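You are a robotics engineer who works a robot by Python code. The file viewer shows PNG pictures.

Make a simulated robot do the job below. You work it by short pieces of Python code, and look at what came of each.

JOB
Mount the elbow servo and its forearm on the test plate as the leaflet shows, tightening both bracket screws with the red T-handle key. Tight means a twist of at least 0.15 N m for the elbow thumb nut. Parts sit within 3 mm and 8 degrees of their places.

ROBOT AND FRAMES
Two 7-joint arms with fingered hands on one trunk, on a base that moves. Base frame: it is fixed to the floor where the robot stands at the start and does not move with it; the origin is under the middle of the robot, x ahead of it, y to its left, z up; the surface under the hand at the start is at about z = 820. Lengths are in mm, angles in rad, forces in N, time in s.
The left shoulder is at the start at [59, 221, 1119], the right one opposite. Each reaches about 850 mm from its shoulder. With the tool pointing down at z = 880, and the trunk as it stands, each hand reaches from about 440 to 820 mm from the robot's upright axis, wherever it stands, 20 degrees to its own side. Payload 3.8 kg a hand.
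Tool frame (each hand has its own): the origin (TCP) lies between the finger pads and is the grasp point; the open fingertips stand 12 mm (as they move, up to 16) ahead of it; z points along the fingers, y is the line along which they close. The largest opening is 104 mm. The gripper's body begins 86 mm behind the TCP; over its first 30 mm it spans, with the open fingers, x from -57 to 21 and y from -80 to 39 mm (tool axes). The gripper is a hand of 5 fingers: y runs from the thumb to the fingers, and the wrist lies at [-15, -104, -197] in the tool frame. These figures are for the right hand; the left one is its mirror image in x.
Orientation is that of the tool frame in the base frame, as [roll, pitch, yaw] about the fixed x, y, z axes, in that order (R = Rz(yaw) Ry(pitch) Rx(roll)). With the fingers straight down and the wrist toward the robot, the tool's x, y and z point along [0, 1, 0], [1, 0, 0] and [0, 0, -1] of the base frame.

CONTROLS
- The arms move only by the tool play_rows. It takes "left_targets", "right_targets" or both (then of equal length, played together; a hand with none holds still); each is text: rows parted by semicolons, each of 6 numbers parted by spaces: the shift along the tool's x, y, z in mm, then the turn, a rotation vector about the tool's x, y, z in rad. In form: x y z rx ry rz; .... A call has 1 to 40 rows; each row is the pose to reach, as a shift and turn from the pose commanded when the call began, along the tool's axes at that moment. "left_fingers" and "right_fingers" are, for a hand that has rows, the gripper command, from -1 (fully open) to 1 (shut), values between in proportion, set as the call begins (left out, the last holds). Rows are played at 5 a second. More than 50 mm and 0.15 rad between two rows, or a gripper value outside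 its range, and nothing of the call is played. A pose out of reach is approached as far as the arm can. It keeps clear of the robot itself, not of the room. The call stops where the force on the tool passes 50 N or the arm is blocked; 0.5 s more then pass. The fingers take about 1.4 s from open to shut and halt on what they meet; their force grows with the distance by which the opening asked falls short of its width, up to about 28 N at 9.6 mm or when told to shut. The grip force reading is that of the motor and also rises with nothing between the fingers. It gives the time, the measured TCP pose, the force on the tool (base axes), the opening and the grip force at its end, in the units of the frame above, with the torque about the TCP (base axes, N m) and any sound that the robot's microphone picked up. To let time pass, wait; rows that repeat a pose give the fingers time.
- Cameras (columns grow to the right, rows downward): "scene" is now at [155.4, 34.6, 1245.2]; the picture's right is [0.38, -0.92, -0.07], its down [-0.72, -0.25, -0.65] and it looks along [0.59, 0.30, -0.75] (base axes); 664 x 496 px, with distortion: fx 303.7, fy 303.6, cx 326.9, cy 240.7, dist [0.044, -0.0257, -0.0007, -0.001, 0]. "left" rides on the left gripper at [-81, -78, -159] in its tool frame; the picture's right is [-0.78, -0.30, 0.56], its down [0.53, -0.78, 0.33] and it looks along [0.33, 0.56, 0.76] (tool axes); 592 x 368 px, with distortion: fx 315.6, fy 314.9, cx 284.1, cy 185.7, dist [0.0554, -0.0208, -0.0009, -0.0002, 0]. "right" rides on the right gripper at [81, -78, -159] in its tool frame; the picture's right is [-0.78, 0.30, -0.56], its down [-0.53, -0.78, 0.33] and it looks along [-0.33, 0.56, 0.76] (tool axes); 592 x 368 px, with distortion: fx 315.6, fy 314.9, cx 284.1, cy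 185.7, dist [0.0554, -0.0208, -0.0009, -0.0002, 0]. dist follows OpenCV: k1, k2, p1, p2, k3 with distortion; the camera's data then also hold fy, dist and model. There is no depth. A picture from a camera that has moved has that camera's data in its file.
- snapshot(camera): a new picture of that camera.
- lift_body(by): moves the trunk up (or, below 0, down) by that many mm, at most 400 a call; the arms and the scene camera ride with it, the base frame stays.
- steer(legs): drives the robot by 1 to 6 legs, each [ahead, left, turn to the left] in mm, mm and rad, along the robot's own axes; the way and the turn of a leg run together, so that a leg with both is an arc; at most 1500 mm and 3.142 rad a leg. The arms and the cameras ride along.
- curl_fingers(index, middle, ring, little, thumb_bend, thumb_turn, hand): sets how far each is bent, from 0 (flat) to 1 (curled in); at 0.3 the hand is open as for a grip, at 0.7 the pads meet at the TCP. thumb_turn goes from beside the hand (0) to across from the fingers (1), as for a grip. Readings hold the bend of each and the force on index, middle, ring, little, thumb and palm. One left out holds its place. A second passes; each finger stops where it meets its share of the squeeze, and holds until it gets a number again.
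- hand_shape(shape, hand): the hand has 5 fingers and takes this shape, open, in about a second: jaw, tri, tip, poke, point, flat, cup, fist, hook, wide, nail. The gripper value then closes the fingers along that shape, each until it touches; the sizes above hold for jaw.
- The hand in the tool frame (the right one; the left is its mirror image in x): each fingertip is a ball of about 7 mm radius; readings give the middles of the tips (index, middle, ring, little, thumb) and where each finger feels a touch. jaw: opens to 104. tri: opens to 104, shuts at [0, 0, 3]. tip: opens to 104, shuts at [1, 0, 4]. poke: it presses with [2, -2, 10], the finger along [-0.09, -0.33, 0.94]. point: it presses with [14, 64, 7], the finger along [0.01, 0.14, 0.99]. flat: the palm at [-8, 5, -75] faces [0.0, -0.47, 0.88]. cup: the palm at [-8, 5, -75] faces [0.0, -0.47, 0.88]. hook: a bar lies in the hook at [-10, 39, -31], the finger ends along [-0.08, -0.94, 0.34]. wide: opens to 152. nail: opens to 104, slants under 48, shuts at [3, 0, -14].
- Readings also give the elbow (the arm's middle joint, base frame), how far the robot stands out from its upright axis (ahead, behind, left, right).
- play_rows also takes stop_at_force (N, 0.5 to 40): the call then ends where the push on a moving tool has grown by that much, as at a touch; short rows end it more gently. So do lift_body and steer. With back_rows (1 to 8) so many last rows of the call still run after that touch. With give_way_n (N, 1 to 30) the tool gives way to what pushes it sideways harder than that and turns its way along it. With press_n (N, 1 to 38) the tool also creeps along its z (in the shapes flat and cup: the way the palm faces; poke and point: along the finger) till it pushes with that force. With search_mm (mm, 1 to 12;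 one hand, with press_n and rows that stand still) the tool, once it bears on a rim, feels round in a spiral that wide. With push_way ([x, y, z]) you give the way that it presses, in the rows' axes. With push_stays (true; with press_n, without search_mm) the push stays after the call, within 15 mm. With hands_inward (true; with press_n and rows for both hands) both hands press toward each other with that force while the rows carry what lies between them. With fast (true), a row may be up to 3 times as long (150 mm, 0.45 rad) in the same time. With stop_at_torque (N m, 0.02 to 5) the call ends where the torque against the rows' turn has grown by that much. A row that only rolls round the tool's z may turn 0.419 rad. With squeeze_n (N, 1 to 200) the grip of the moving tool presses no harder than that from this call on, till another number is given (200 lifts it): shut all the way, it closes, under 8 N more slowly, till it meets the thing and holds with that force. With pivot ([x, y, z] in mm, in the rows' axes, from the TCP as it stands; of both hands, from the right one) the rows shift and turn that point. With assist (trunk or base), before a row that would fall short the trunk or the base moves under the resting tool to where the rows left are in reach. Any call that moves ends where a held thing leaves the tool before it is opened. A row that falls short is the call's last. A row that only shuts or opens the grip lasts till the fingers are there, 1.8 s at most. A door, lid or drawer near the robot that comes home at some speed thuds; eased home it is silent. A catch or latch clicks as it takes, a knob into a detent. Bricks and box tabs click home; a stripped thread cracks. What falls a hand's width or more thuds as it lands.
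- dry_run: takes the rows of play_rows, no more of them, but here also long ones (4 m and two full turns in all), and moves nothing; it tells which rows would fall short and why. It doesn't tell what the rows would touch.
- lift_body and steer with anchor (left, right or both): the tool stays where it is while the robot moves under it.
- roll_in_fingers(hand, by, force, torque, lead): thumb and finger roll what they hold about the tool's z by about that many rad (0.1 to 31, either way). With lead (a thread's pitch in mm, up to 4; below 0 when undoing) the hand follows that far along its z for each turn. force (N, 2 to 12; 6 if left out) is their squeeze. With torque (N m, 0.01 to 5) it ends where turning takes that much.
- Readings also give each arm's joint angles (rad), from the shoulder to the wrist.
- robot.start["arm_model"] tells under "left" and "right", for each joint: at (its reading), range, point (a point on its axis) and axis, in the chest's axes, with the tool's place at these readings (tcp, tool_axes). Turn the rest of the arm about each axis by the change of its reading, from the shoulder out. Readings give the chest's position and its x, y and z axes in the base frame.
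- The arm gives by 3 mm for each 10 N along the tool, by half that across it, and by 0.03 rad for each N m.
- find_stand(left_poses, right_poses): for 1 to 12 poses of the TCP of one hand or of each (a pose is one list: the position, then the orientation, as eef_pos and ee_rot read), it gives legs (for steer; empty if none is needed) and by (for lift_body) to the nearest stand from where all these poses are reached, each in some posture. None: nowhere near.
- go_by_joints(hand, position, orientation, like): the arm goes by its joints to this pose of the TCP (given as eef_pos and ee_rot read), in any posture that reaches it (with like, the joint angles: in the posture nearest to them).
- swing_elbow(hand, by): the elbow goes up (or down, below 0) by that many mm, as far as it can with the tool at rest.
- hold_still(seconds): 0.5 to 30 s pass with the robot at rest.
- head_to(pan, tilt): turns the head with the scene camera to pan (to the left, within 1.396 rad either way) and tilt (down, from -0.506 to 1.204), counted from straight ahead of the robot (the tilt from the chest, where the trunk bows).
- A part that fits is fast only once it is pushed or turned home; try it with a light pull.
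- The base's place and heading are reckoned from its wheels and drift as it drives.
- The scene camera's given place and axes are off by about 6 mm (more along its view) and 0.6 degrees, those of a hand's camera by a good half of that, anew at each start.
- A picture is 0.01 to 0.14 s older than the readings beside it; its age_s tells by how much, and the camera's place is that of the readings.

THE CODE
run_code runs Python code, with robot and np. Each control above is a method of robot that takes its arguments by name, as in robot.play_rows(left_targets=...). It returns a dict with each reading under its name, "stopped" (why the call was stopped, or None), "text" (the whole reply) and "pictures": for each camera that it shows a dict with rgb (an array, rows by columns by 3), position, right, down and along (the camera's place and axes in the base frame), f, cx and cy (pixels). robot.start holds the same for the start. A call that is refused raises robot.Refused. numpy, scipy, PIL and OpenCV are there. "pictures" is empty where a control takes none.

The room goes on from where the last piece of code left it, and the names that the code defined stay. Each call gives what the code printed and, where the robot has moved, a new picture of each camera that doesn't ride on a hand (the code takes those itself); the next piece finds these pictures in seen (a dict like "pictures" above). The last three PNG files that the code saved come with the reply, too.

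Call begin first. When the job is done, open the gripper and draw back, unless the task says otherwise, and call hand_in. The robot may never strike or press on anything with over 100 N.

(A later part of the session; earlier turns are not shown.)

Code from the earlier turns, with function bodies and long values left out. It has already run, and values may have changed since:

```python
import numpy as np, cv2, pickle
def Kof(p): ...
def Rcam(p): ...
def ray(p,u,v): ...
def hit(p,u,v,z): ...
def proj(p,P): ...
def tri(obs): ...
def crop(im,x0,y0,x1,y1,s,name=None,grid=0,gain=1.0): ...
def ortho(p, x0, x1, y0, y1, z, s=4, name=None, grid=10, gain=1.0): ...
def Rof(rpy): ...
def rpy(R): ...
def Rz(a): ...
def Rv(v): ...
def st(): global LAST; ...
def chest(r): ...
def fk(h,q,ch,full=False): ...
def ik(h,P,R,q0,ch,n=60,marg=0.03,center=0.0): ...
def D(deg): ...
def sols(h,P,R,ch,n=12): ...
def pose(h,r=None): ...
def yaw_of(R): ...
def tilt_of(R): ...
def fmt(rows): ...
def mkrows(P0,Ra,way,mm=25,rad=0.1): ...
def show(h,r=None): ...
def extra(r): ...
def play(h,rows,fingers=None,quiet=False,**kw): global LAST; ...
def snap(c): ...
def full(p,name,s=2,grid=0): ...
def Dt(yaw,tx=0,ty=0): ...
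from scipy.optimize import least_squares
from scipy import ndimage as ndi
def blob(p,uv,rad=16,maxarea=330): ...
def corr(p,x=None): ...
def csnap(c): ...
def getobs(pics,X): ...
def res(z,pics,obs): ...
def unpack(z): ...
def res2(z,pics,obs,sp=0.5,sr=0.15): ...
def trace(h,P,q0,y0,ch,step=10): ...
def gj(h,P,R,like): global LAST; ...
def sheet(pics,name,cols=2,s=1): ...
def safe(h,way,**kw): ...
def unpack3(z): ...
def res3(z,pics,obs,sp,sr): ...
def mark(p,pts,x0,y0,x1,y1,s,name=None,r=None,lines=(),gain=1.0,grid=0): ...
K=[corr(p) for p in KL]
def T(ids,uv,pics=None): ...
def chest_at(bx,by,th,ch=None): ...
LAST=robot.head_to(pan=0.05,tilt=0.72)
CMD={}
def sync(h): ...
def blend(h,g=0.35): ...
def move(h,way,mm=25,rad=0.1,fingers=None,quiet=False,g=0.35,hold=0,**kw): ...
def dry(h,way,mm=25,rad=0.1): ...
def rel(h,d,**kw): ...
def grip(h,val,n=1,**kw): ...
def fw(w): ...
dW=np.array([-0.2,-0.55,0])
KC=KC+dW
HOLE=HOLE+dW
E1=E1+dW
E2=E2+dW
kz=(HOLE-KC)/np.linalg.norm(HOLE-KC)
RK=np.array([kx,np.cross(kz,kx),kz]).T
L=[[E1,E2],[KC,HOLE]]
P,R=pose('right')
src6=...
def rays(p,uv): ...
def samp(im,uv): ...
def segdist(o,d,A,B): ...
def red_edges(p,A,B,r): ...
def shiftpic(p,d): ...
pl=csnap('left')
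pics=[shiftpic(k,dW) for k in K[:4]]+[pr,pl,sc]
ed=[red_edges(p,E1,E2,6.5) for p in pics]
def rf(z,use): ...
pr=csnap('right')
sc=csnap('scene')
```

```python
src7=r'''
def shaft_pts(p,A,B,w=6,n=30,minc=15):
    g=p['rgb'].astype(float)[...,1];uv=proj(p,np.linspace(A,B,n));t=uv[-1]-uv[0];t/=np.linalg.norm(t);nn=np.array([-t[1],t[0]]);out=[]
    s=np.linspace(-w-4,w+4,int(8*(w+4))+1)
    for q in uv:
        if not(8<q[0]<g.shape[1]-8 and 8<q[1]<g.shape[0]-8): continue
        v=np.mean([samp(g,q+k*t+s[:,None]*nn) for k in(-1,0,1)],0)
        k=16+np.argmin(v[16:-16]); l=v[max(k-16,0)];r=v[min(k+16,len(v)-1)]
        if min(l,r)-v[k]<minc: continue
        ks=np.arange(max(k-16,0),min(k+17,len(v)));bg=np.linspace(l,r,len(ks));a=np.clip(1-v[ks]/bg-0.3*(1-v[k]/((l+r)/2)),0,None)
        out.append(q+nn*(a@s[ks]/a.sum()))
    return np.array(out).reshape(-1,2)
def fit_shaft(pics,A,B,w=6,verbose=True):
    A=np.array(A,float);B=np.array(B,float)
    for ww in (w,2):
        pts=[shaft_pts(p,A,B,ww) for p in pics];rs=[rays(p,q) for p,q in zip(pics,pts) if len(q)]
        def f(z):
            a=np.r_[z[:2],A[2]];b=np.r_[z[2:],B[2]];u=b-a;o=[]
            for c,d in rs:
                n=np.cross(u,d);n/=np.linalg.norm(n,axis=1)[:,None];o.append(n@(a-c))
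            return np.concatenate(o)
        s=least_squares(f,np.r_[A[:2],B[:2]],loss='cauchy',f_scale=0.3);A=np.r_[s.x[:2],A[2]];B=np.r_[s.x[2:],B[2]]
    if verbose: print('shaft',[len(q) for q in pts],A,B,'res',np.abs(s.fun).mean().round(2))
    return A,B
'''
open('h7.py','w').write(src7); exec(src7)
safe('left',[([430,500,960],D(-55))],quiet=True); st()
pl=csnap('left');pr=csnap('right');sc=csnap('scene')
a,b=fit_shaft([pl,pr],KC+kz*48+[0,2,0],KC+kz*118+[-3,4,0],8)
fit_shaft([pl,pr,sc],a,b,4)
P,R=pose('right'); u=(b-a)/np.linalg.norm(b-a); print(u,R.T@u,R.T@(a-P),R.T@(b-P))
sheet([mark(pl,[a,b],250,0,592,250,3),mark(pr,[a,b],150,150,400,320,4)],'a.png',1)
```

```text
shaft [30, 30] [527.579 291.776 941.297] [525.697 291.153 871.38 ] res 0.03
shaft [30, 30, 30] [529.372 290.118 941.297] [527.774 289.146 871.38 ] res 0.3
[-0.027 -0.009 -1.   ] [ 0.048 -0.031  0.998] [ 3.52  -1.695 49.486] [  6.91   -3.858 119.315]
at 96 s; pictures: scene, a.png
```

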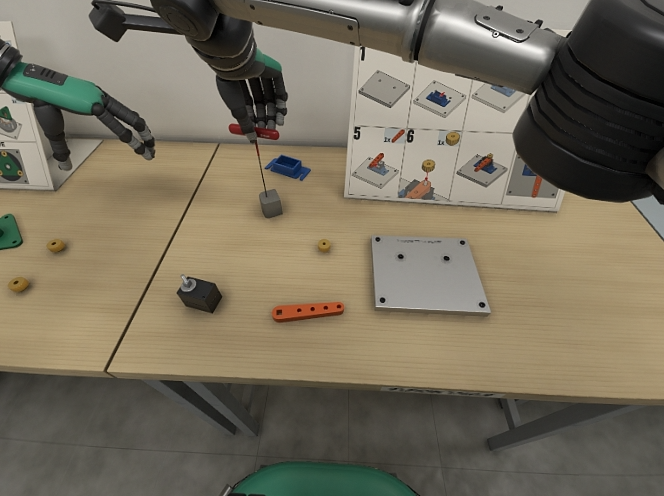

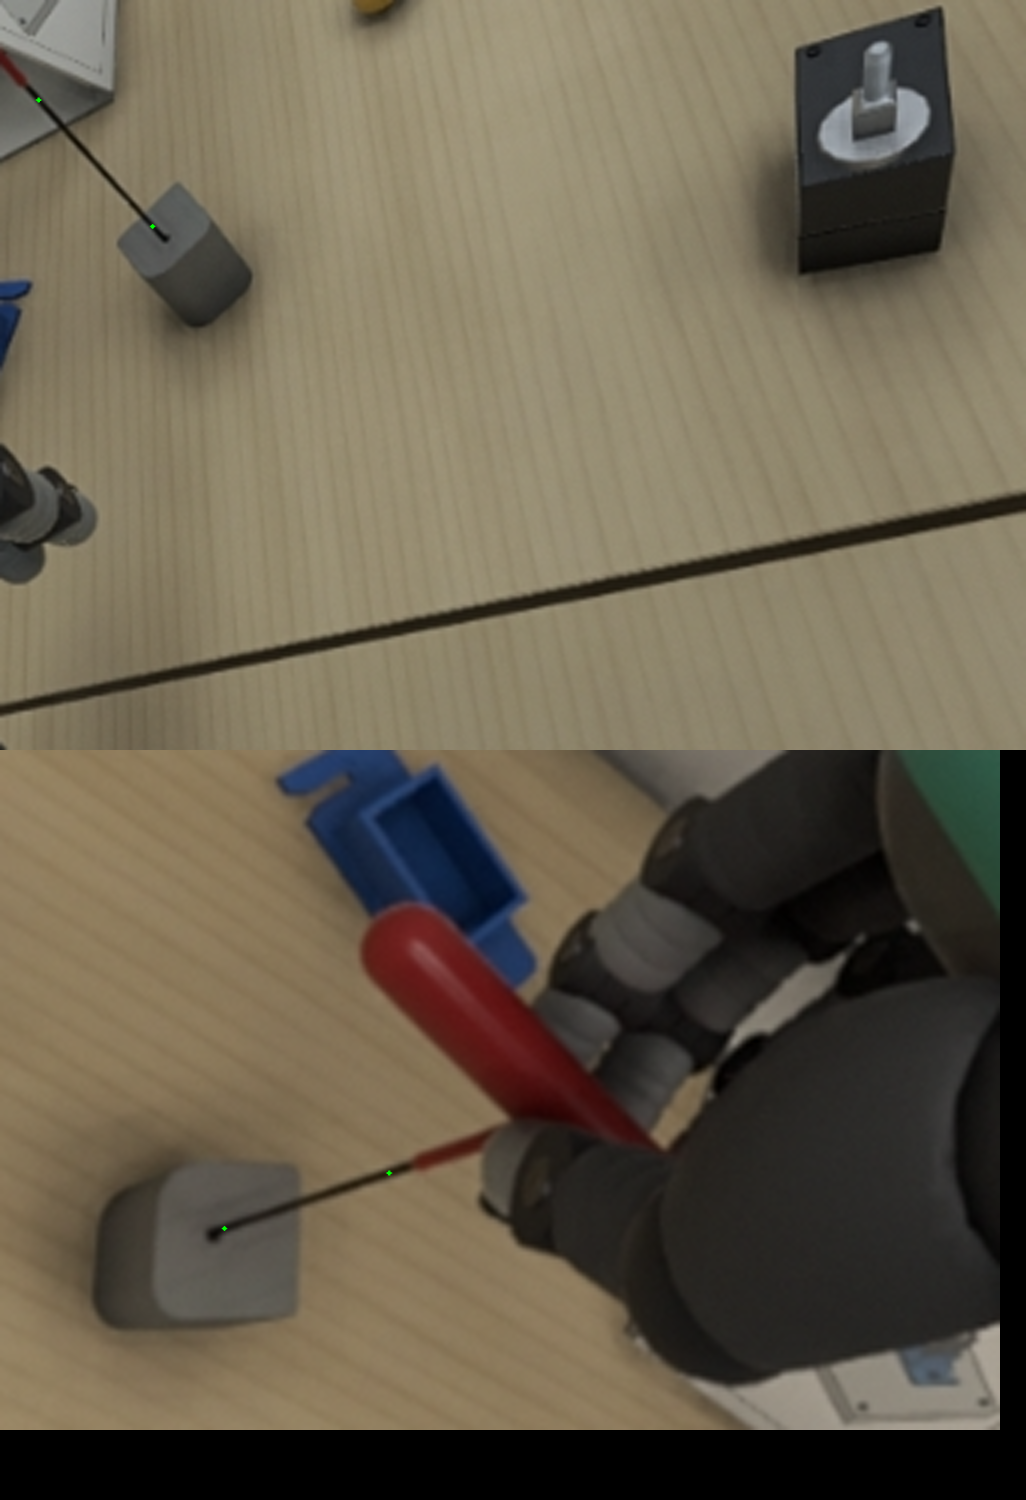

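```python
show('right'); print(LAST['right_fingertips'])
pl0=pl
rel('right',[0.2,0.1,15],mm=4,g=0); st(); print(LAST['right_fingertips'])
pl=csnap('left');pr=csnap('right')
sheet([crop(pl0,240,0,400,140,4),crop(pl,240,0,400,140,4),crop(pr,150,150,330,320,3.5)],'a.png',2)
```

```text
[right] t=96.2 P=[529.4 291.2 990.9] yaw=17.3 tilt=2.8 F=[0.5, -0.5, -0.3] T=[0.01, -0.01, 0.01] w=6.2 ff=[16.2, 7.5, 5.1, 0.0, 27.9, 0.0] el=[372.7, -69.2, 1166.3] stop=None
[[3.8, 11.8, 3.4], [-11.2, 9.2, 3.0], [-27.7, 4.5, 0.0], [-43.1, 8.4, -11.7], [1.3, -9.3, 1.6]]
[right] t=97.3 P=[ 529.   291.  1006.5] yaw=17.3 tilt=2.8 F=[0.6, -0.8, -0.5] T=[-0.04, -0.02, -0.01] w=6.2 ff=[15.5, 7.6, 5.5, 0.0, 27.9, 0.0] el=[370.0, -69.0, 1176.9] stop=None
   > right_touch: [[5.0, 8.0, 3.2], [-9.8, 5.2, 3.1], [-25.9, 0.9, 0.8], -, [0.1, -5.1, 0.4]]
   > right joints allow a turn about the tool's z of: [0.524, -1.571]
[[3.8, 11.8, 3.4], [-11.3, 9.4, 4.0], [-26.8, 6.6, -0.4], [-43.1, 8.4, -11.7], [-0.7, -8.9, 2.4]]
at 98 s; pictures: scene, a.png
```

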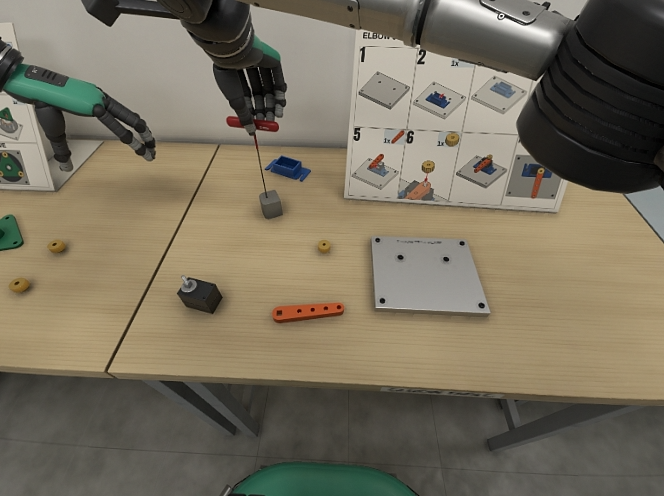

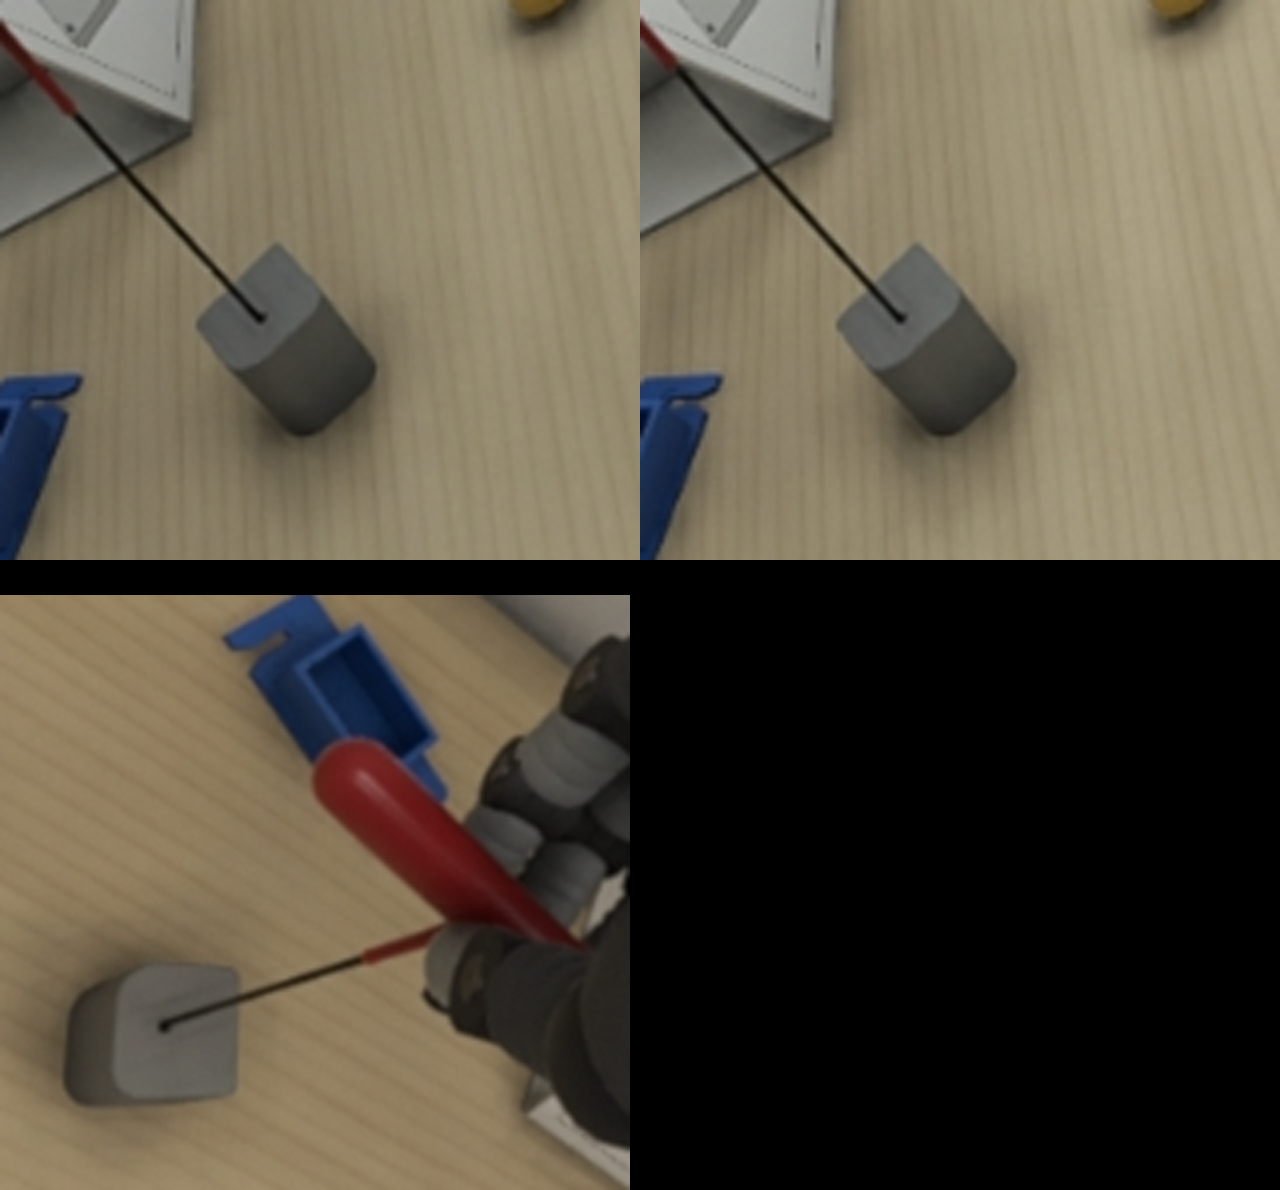

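```python
rel('right',[0.3,0.1,40],mm=5,g=0); LAST=robot.hold_still(seconds=3); show('right'); print(LAST['right_fingertips'])
pl=csnap('left');pr=csnap('right')
sheet([crop(pl,240,0,340,100,7,grid=10),crop(pr,160,220,290,310,7,grid=10)],'a.png',2)
```

```text
[right] t=100.0 P=[ 527.8  292.  1045.7] yaw=17.3 tilt=2.8 F=[0.1, 0.6, -0.3] T=[0.0, 0.0, 0.0] w=6.2 ff=[15.4, 7.6, 5.7, 0.0, 27.9, 0.1] el=[364.8, -62.5, 1194.3] stop=None
   > right_touch: [[5.0, 7.5, 3.0], [-10.7, 4.8, 3.1], [-27.6, 1.5, 1.0], -, [-1.4, -4.9, 0.8]]
   > right joints allow a turn about the tool's z of: [0.524, -1.396]
[right] t=103.0 P=[ 527.9  292.1 1045.5] yaw=17.3 tilt=2.8 F=[-0.2, 0.1, 0.5] T=[0.03, 0.02, 0.04] w=5.9 ff=[15.6, 5.8, 5.8, 0.1, 26.7, 0.0] el=[364.8, -62.5, 1194.3] stop=None
[[4.2, 10.7, 3.7], [-11.9, 8.7, 4.3], [-27.9, 5.9, -0.4], [-43.1, 8.4, -11.7], [0.1, -9.8, 2.5]]
at 103 s; pictures: scene, a.png
```

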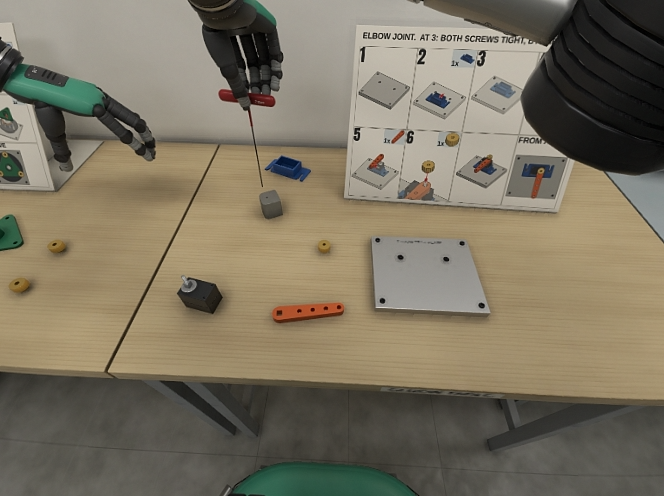

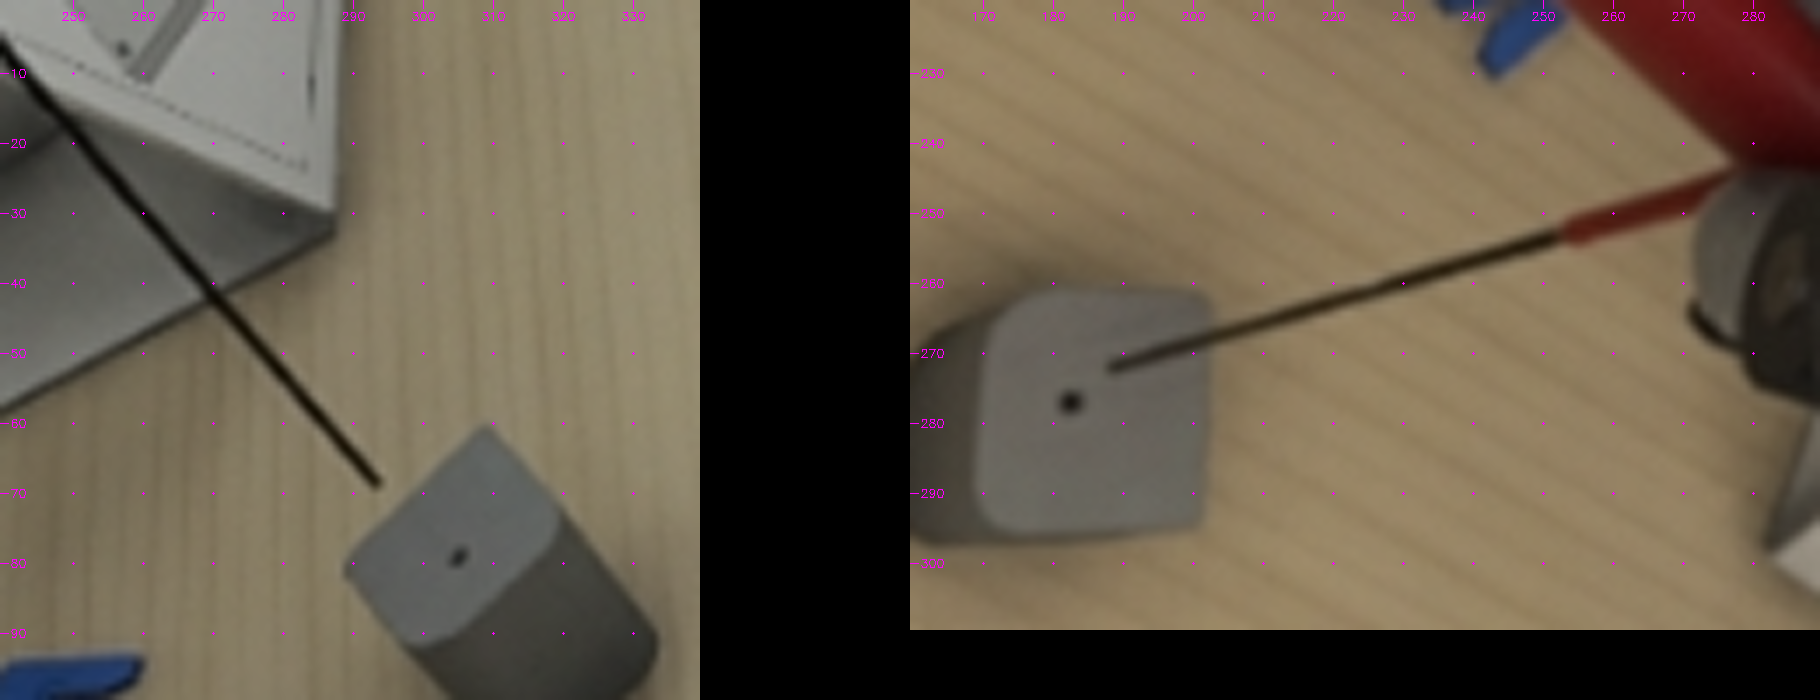

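```python
TIP=T([0,1],[(293.6,68.9),(188,272.2)],[pl,pr]); HOLE2=T([0,1],[(305,79.2),(182.5,277)],[pl,pr])
P,R=pose('right'); tipT=R.T@(TIP-P); print(tipT)
a,b=fit_shaft([pl,pr],P+(TIP-P)*0.33,P+(TIP-P)*0.95,6); u=(b-a)/np.linalg.norm(b-a); print(R.T@u,R.T@(a-P))
KEY_OUT=(CMD['right'][0].copy(),CMD['right'][1].copy())
safe('right',[(CMD['right'][0]+[0,0,35],None),([500,-230,1070],D(45))],mm=20)
st(); print(LAST['right_fingertips']); pr2=csnap('right'); sheet([crop(pr,160,170,340,310,4),crop(pr2,160,170,340,310,4)],'a.png',2)
```

```text
[525.489 294.272 886.157] [0.4, 0.4]
[526.509 289.97  860.887] [0.5, 0.5]
[ 10.592  -2.067 159.01 ]
shaft [24, 30] [526.095 294.172 992.917] [523.174 296.175 894.124] res 0.05
[ 0.077 -0.025  0.997] [ 5.087 -1.242 52.394]
[right] t=109.8 P=[ 500.2 -230.2 1070. ] yaw=44.9 tilt=0.1 F=[-0.4, 0.1, -0.2] T=[-0.01, -0.01, -0.01] w=3.1 ff=[7.9, 5.2, 2.4, 0.1, 14.2, 0.0] el=[184.9, -481.4, 1145.3] stop=None
   > right_touch: [[5.1, 6.3, -1.3], [-11.3, 5.5, 2.8], [-24.8, 0.5, 0.8], -, [-1.7, -4.5, -1.1]]
   > right joints allow a turn about the tool's z of: [1.571, -1.571]
[[6.1, 6.7, 3.4], [-11.3, 9.4, 4.2], [-26.9, 3.6, -1.8], [-42.9, 6.8, -12.0], [-0.9, -8.0, 1.9]]
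at 110 s; pictures: scene, a.png
```

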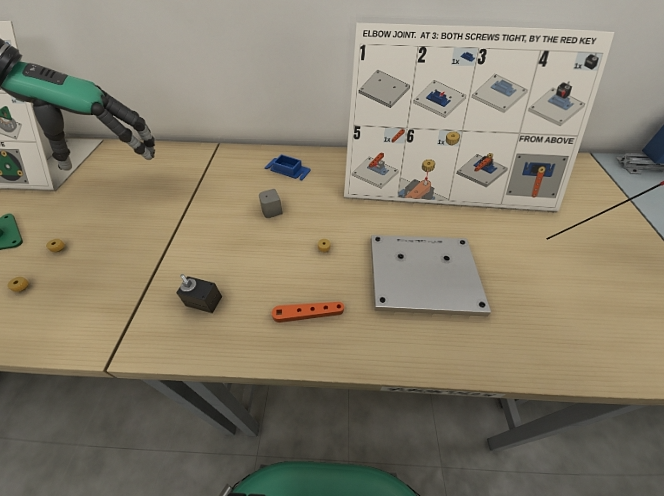

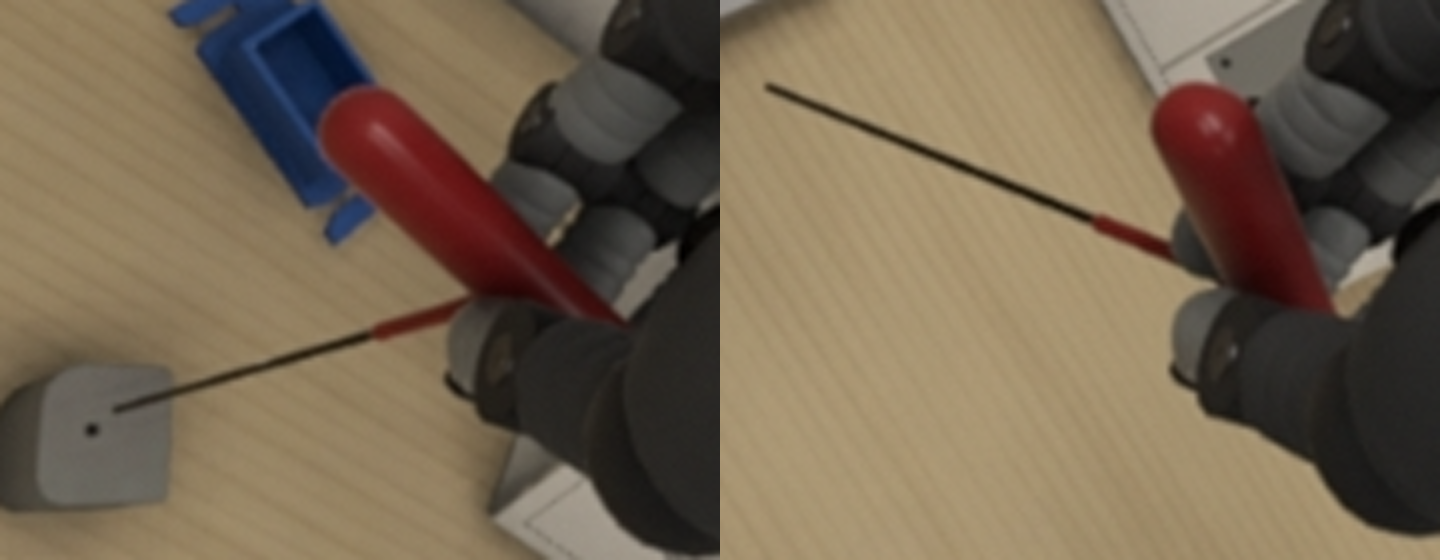

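```python
LAST=robot.head_to(pan=-0.6,tilt=0.55); show('right'); extra(LAST); print(LAST['right_fingertips'],LAST['right_bend'])
sc=csnap('scene'); pr=csnap('right'); uv=proj(sc,pose('right')[0])[0]
crop(sc,uv[0]-130,uv[1]-80,uv[0]+70,uv[1]+130,5,'a.png',20,1.4); crop(pr,160,150,380,310,5,'b.png',20,1.4)
```

```text
[right] t=111.7 P=[ 500.1 -230.2 1070. ] yaw=44.9 tilt=0.1 F=[-1.0, 0.4, 0.2] T=[0.0, -0.02, -0.02] w=3.5 ff=[8.9, 5.8, 1.8, 0.0, 13.8, 0.0] el=[184.9, -481.4, 1145.3] stop=None
   > right_touch: [[4.3, 6.4, -1.8], [-11.0, 4.1, 2.5], [-24.0, -1.9, 0.6], -, [-2.5, -4.2, -0.7]]
[[6.1, 6.7, 3.4], [-11.3, 9.4, 4.2], [-26.9, 3.6, -1.8], [-42.9, 6.8, -12.0], [0.0, -8.5, 2.0]] [0.71, 0.69, 0.72, 0.71, 0.69, 1.0]
at 112 s; pictures: scene, a.png, b.png
```

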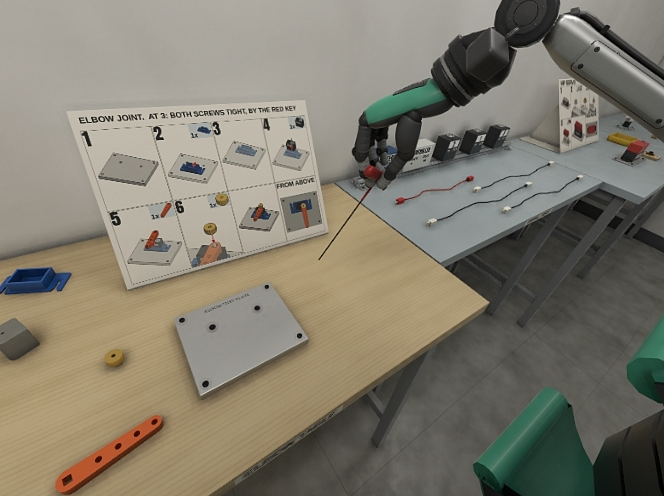

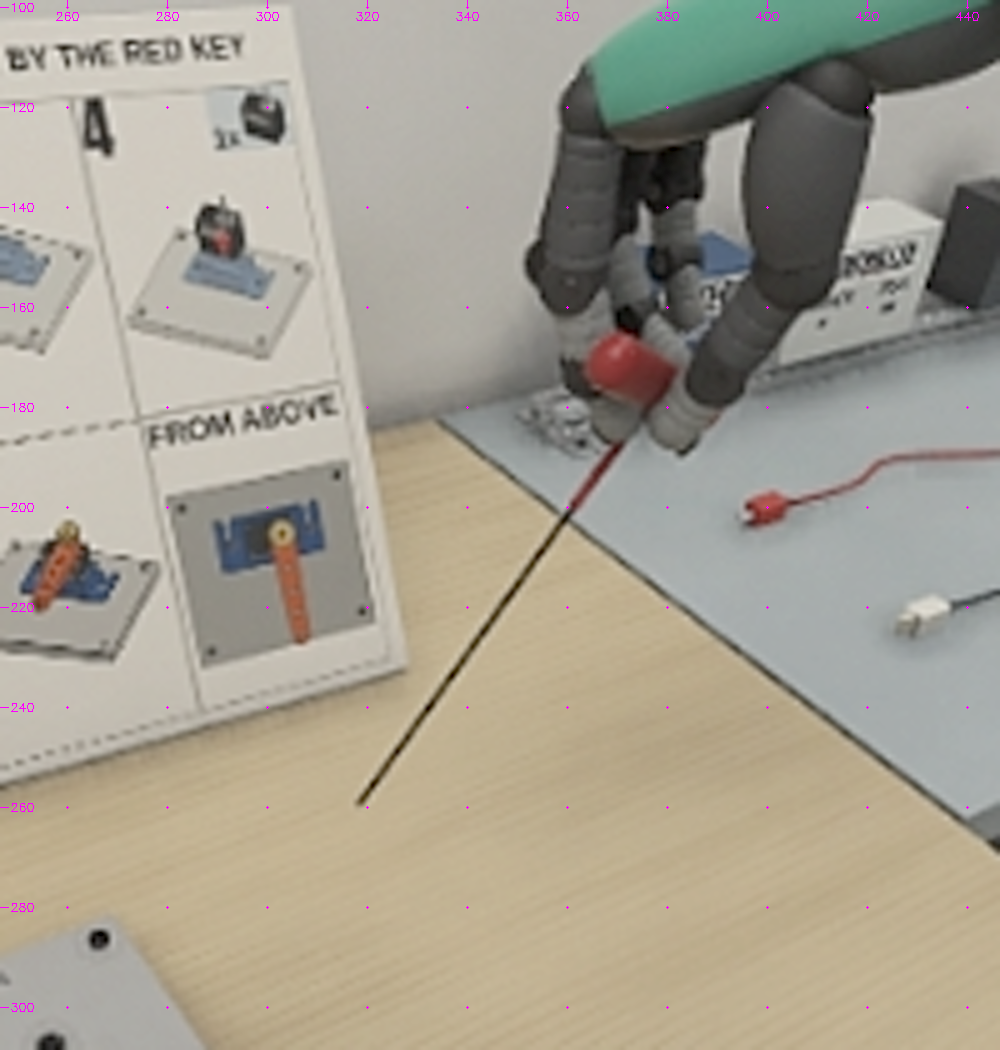

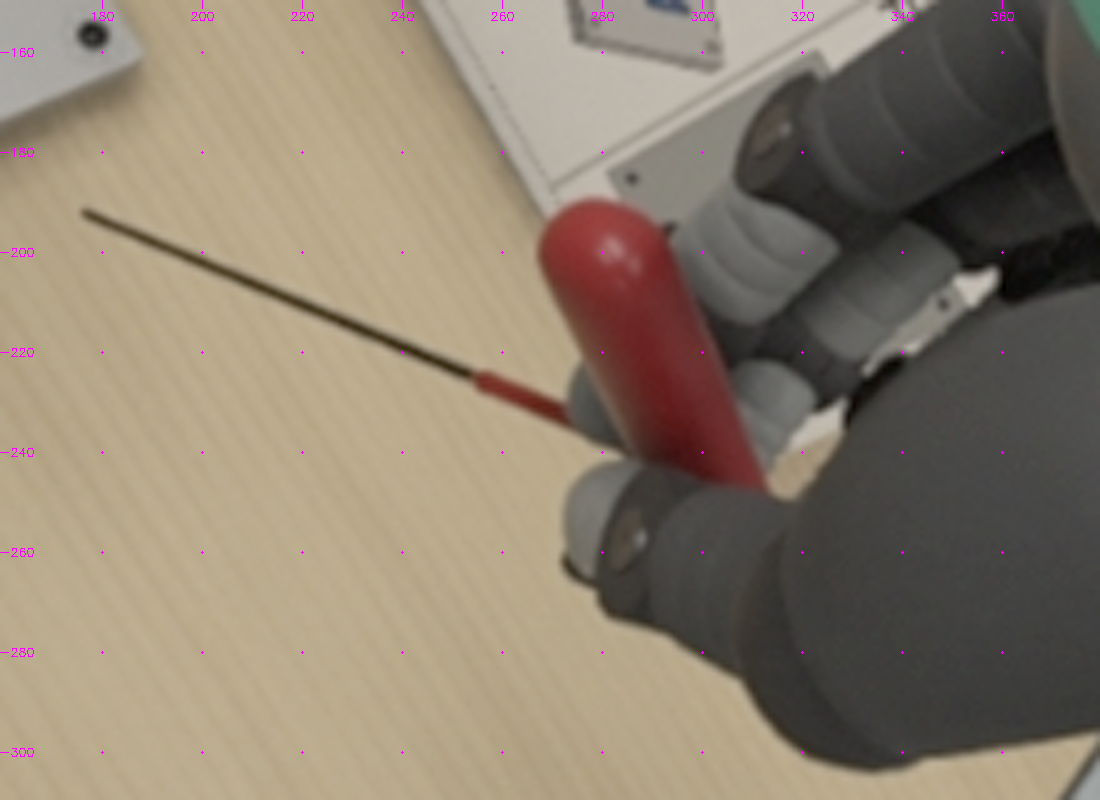

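```python
TIP=T([0,1],[(318.3,259.5),(176,191.8)],[sc,pr]); SLV=T([0,1],[(360.7,201),(254.2,225)],[sc,pr])
P,R=pose('right'); tipT=R.T@(TIP-P); slT=R.T@(SLV-P); u=(tipT-slT); print(tipT,slT,np.linalg.norm(u),u/np.linalg.norm(u), slT-u/np.linalg.norm(u)*45)
def find_tip(p,uv0,uvs):
    # follow the dark shaft from uvs (near sleeve) toward uv0, return its end
    g=p['rgb'].astype(float)[...,1];uv0=np.array(uv0,float);uvs=np.array(uvs,float);best=None
    L=np.linalg.norm(uv0-uvs);t0=(uv0-uvs)/L;n0=np.array([-t0[1],t0[0]])
    ss=np.linspace(0.08,0.85,40)
    for a in np.arange(-6,6.1,0.5):
        for b in np.arange(-25,25.1,0.5):
            q=uvs+n0*a+ss[:,None]*(uv0+n0*b-uvs-n0*a)
            v=(samp(g,q+3*n0)+samp(g,q-3*n0))/2-samp(g,q); v=np.mean(np.clip(v,-10,60))
            if best is None or v>best[0]: best=(v,a,b)
    A=uvs+n0*best[1];B=uv0+n0*best[2];t=(B-A)/np.linalg.norm(B-A);n=np.array([-t[1],t[0]])
    pts=[];s=np.linspace(-3,3,25)
    for f in ss:
        q=A+(B-A)*f;v=samp(g,q+s[:,None]*n);bg=np.linspace(v[0],v[-1],25);w=np.clip(1-v/bg-0.15,0,None)
        if w.max()>0.2: pts.append(q+n*(w@s/w.sum()))
    pts=np.array(pts);vx,vy,x0,y0=cv2.fitLine(pts.astype(np.float32),cv2.DIST_HUBER,0,0.01,0.01).ravel();t2=np.array([vx,vy]);t2*=np.sign(t2@t);c=np.array([x0,y0]);n=np.array([-t2[1],t2[0]])
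    ls=np.arange(0,L*0.53+25,0.25);q=c+ls[:,None]*t2;bg=(samp(g,q+3*n)+samp(g,q-3*n))/2;con=1-samp(g,q)/bg
    ref=np.median(con[:int(L*0.3*4)]);k=np.where(ndi.uniform_filter1d(con,3)<ref*0.45)[0];k=k[k>L*0.25*4]
    return (q[k[0]] if len(k) else None),c,t2
print(find_tip(pr,(176,191.8),(254.2,225)))
grip('right',None,n=1,squeeze_n=6)
for i in range(2):
    LAST=robot.hold_still(seconds=1.0); show('right'); pr=csnap('right'); print(find_tip(pr,(176,191.8),(254.2,225)))
extra(LAST); crop(pr,160,150,380,310,5,'b.png',20,1.4)
```

```text
[ 493.5   -150.698  938.228] [0.2, 0.2]
[ 502.075 -211.267 1035.784] [0.34, 0.34]
[ 61.077  51.424 131.732] [12.043 14.756 34.21 ] 115.14956597271404 [0.426 0.318 0.847] [-7.119  0.426 -3.902]
(array([175.664, 191.843]), array([217.83 , 209.595], dtype=float32), array([-0.922, -0.388], dtype=float32))
[right] t=112.4 P=[ 500.1 -230.2 1070. ] yaw=44.9 tilt=0.1 F=[-0.1, -0.6, -0.6] T=[-0.02, -0.02, -0.02] w=3.9 ff=[3.4, 3.1, 0.5, 0.1, 5.6, 0.1] el=[184.9, -481.4, 1145.3] stop=None
   > left_mean force: [-0.01, -0.09, 0.16]
   > right_mean force: [0.0, -0.06, 0.2]
   > right_touch: [[5.4, 5.9, -1.8], [-10.4, 3.5, 1.9], [-24.6, -0.1, 0.1], -, [-1.9, -4.8, -1.0]]
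   > right joints allow a turn about the tool's z of: [1.571, -1.571]
[right] t=113.4 P=[ 500.1 -230.2 1070. ] yaw=44.9 tilt=0.1 F=[0.3, 0.0, 0.6] T=[-0.02, 0.0, 0.01] w=4.1 ff=[1.2, 2.0, 0.0, 0.1, 3.0, 0.0] el=[184.9, -481.4, 1145.3] stop=None
(array([177.064, 192.377]), array([217.795, 209.671], dtype=float32), array([-0.92 , -0.391], dtype=float32))
[right] t=114.4 P=[ 500.1 -230.2 1070. ] yaw=44.9 tilt=0.1 F=[0.2, 1.1, -0.1] T=[-0.04, 0.01, -0.01] w=4.1 ff=[1.2, 2.0, 0.0, 0.1, 2.9, 0.0] el=[184.9, -481.4, 1145.3] stop=None
(array([177.057, 192.394]), array([217.791, 209.68 ], dtype=float32), array([-0.921, -0.391], dtype=float32))
   > left_mean force: [0.02, -0.2, -0.18]
   > right_mean force: [0.04, 0.15, 0.02]
   > right_touch: [[5.2, 6.1, -1.5], [-11.0, 3.7, 1.6], -, -, [-2.8, -5.0, -0.3]]
at 114 s; pictures: scene, b.png
```

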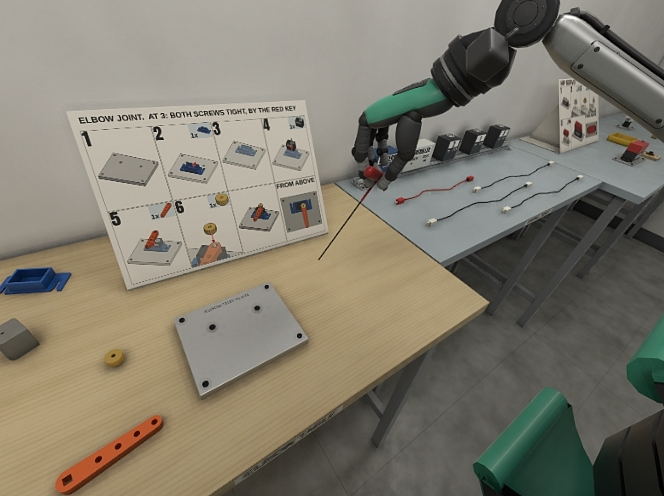

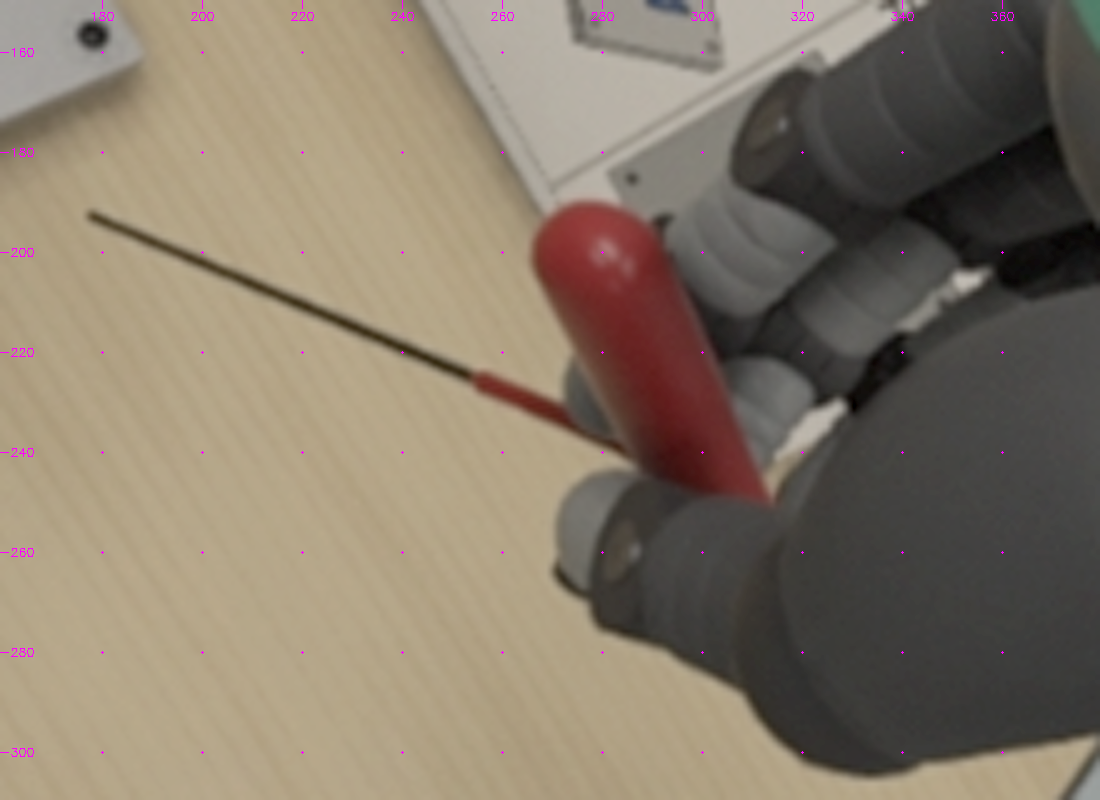

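```python
safe('left',[([400,420,1040],D(-55)),([390,330,1020],D(-62))],quiet=True)
LAST=robot.head_to(pan=0.85,tilt=0.55); show('left')
ims=[]
def curl(h,f=None,tb=None,tt=None,**kw):
    global LAST
    a=dict(hand=h)
    if f is not None:
        if np.isscalar(f): f=[f]*4
        for k,v in zip(('index','middle','ring','little'),f):
            if v is not None: a[k]=float(v)
    if tb is not None: a['thumb_bend']=float(tb)
    if tt is not None: a['thumb_turn']=float(tt)
    LAST=robot.curl_fingers(**a); print(LAST[h+'_bend'],LAST[h+'_fingertips'],LAST[h+'_finger forces'],LAST['stopped']); return LAST
def handpic(h,s=4,w=70):
    sc=csnap('scene');P,R=pose(h);uv=proj(sc,P+R@[0,0,-35])[0]; return crop(sc,uv[0]-w,uv[1]-w,uv[0]+w,uv[1]+w,s,gain=1.5)
for f,tb in [(0.62,0.62),(0.5,0.8),(0.4,0.9),(0.4,1.0),(0.4,0.3),(0.8,0.3),(0.9,0.3),(1.0,0.3)]:
    curl('left',f,tb); ims.append(handpic('left',3))
sheet(ims,'a.png',4); print(find_tip(csnap('right'),(176,191.8),(254.2,225)))
```

```text
[left] t=118.5 P=[ 390.4  330.4 1019.5] yaw=-61.9 tilt=0.1 F=[-0.1, -0.7, 0.0] T=[0.01, 0.03, 0.02] w=103.7 ff=[0.1, 0.1, 0.0, 0.0, 0.0, 0.1] el=[65.5, 506.2, 1083.2] stop=None
[0.61, 0.62, 0.62, 0.57, 0.6, 0.98] [[-6.1, 17.5, 3.9], [11.0, 17.3, 3.8], [28.1, 17.5, 0.4], [43.8, 25.1, -10.3], [-6.2, -19.4, 3.1]] [0.0, 0.1, 0.0, 0.1, 0.0, 0.1] None
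[0.5, 0.5, 0.5, 0.5, 0.81, 0.99] [[-6.2, 33.7, 4.2], [11.2, 33.5, 4.0], [28.7, 33.8, 0.5], [43.7, 34.8, -12.3], [-9.5, 10.2, -5.7]] [0.1, 0.1, 0.0, 0.0, 0.0, 0.0] None
[0.4, 0.4, 0.4, 0.41, 1.0, 0.81] [[-5.7, 45.4, 3.6], [11.4, 46.6, 3.9], [28.7, 46.5, 0.0], [42.8, 47.7, -14.0], [-7.3, 24.0, -15.1]] [0.1, 0.0, 0.0, 0.1, 0.1, 0.0] None
[0.4, 0.4, 0.4, 0.41, 1.0, 0.78] [[-5.7, 45.4, 3.6], [11.4, 46.6, 3.9], [28.7, 46.5, 0.0], [43.0, 47.4, -14.0], [-7.5, 29.7, -20.2]] [0.0, 0.0, 0.0, 0.0, 0.0, 0.1] None
[0.4, 0.4, 0.4, 0.41, 0.34, 0.98] [[-5.7, 45.4, 3.6], [11.4, 46.6, 3.9], [28.7, 46.5, 0.0], [43.0, 47.4, -14.0], [-1.7, -48.3, 4.9]] [0.1, 0.0, 0.0, 0.0, 0.1, 0.0] None
[0.77, 0.77, 0.77, 0.73, 0.3, 0.97] [[-5.4, -7.2, -8.2], [9.5, -2.1, -12.6], [25.7, -4.8, -15.1], [38.5, 0.7, -14.8], [0.4, -60.2, 1.8]] [0.0, 0.0, 0.0, 0.1, 0.1, 0.0] None
[0.87, 0.9, 0.9, 0.83, 0.33, 0.98] [[-4.2, -16.8, -31.5], [10.0, -14.0, -39.4], [23.8, -17.0, -44.3], [33.6, -14.3, -31.9], [0.4, -60.2, 1.8]] [0.0, 0.1, 0.1, 0.0, 0.0, 0.0] None
[0.96, 1.0, 1.0, 0.93, 0.33, 0.99] [[-4.2, -11.8, -51.1], [10.1, -7.5, -57.2], [24.2, -9.7, -62.8], [32.0, -18.6, -54.2], [0.4, -60.2, 1.8]] [0.1, 0.1, 0.0, 0.0, 0.1, 0.0] None
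(array([178.581, 199.764]), array([216.055, 213.752], dtype=float32), array([-0.937, -0.35 ], dtype=float32))
at 128 s; pictures: scene, a.png
```

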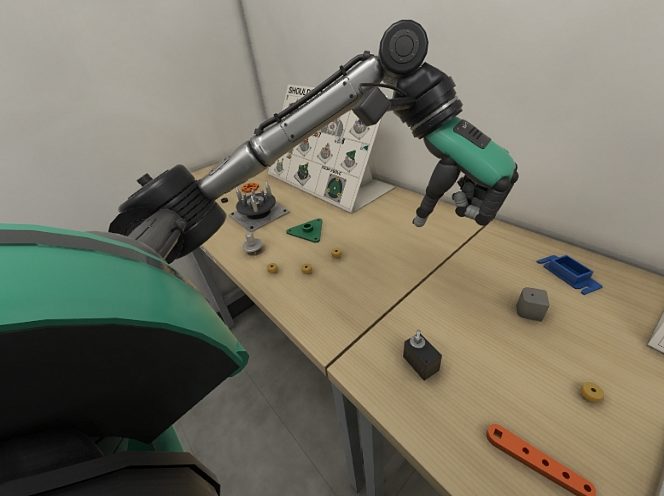

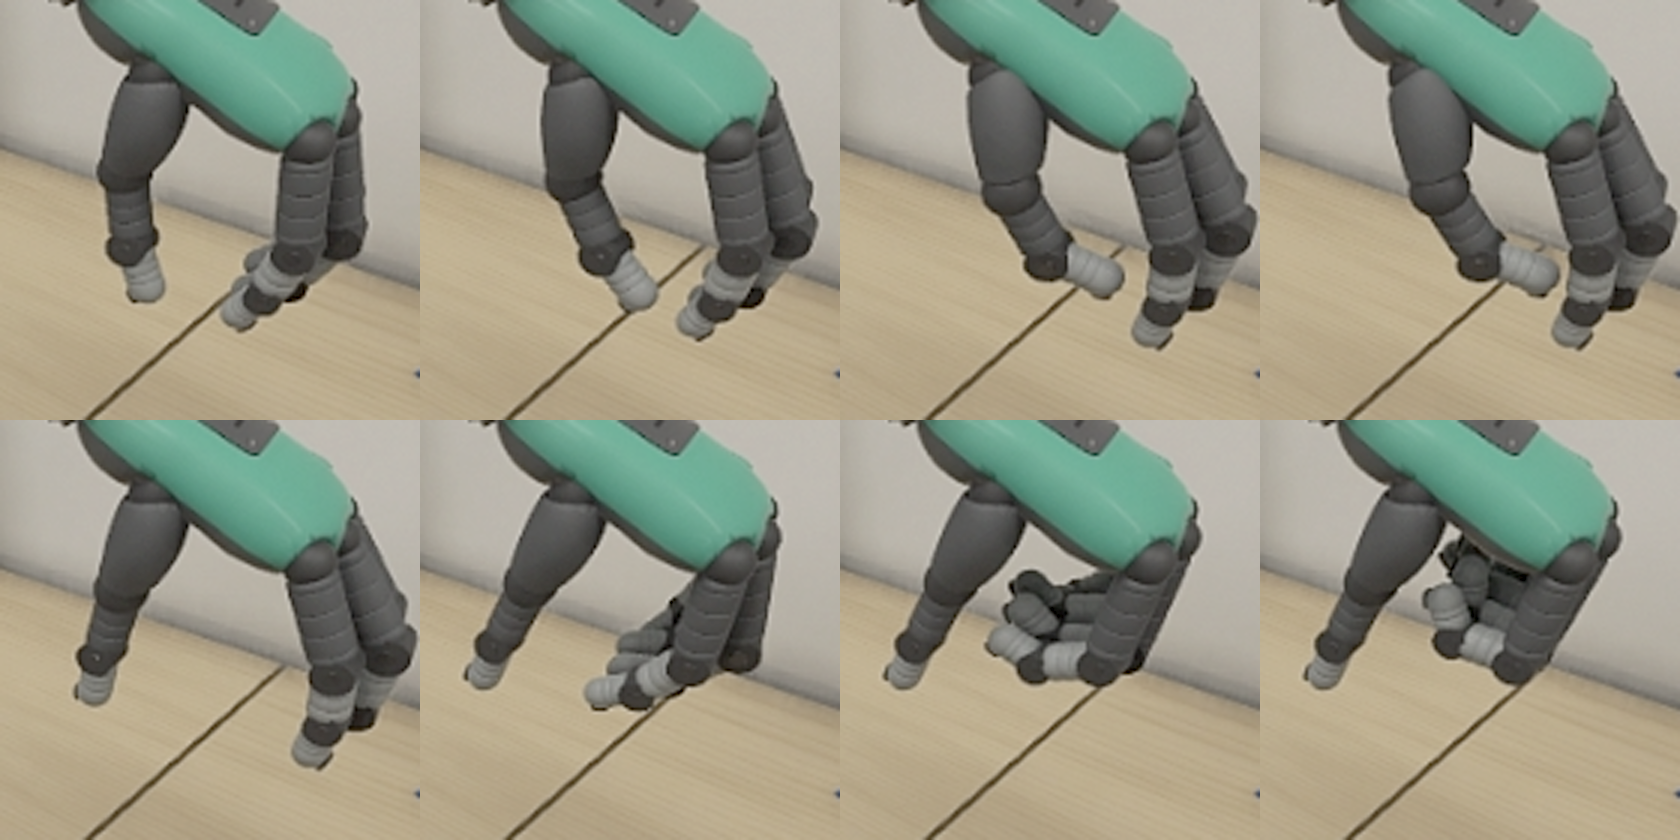

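```python
LAST=robot.hand_shape(shape='jaw',hand='left'); show('left'); show('right'); extra(LAST); print(LAST['right_fingertips'])
pr=csnap('right'); print(find_tip(pr,(178,199.8),(254.2,227)))
LAST=robot.head_to(pan=-0.3,tilt=0.55); show('right')
pr=csnap('right'); print(find_tip(pr,(178,199.8),(254.2,227)))
crop(pr,160,150,380,310,5,'b.png',20,1.4)
```

```text
[left] t=129.1 P=[ 390.5  330.3 1019.6] yaw=-62.0 tilt=0.1 F=[0.2, -0.4, 0.9] T=[0.01, 0.01, 0.04] w=101.5 ff=[0.0, 0.0, 0.0, 0.1, 0.0, 0.1] el=[65.5, 506.2, 1083.2] stop=None
[right] t=129.1 P=[ 500.2 -230.2 1069.7] yaw=44.9 tilt=0.1 F=[-0.7, -0.9, -0.9] T=[-0.01, 0.05, -0.01] w=1.7 ff=[1.5, 1.6, 0.1, 0.0, 2.7, 0.0] el=[182.8, -483.9, 1143.7] stop=None
   > right_touch: [[5.5, 6.0, -1.9], [-10.6, 4.3, 2.2], -, -, [-1.6, -6.1, -2.1]]
[[6.1, 8.4, 4.0], [-10.9, 9.5, 4.2], [-27.0, 9.2, -0.1], [-41.6, 5.3, -12.2], [-0.3, -9.5, 2.8]]
(array([178.641, 199.784]), array([217.753, 214.391], dtype=float32), array([-0.937, -0.35 ], dtype=float32))
[right] t=130.8 P=[ 500.2 -230.2 1069.7] yaw=44.9 tilt=0.1 F=[0.9, -0.8, 0.3] T=[0.0, 0.04, 0.0] w=3.1 ff=[1.6, 1.4, 0.0, 0.1, 2.9, 0.0] el=[182.8, -483.9, 1143.7] stop=None
(array([173.181, 202.228]), array([219.92, 217.75], dtype=float32), array([-0.949, -0.315], dtype=float32))
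at 131 s; pictures: scene, b.png
```

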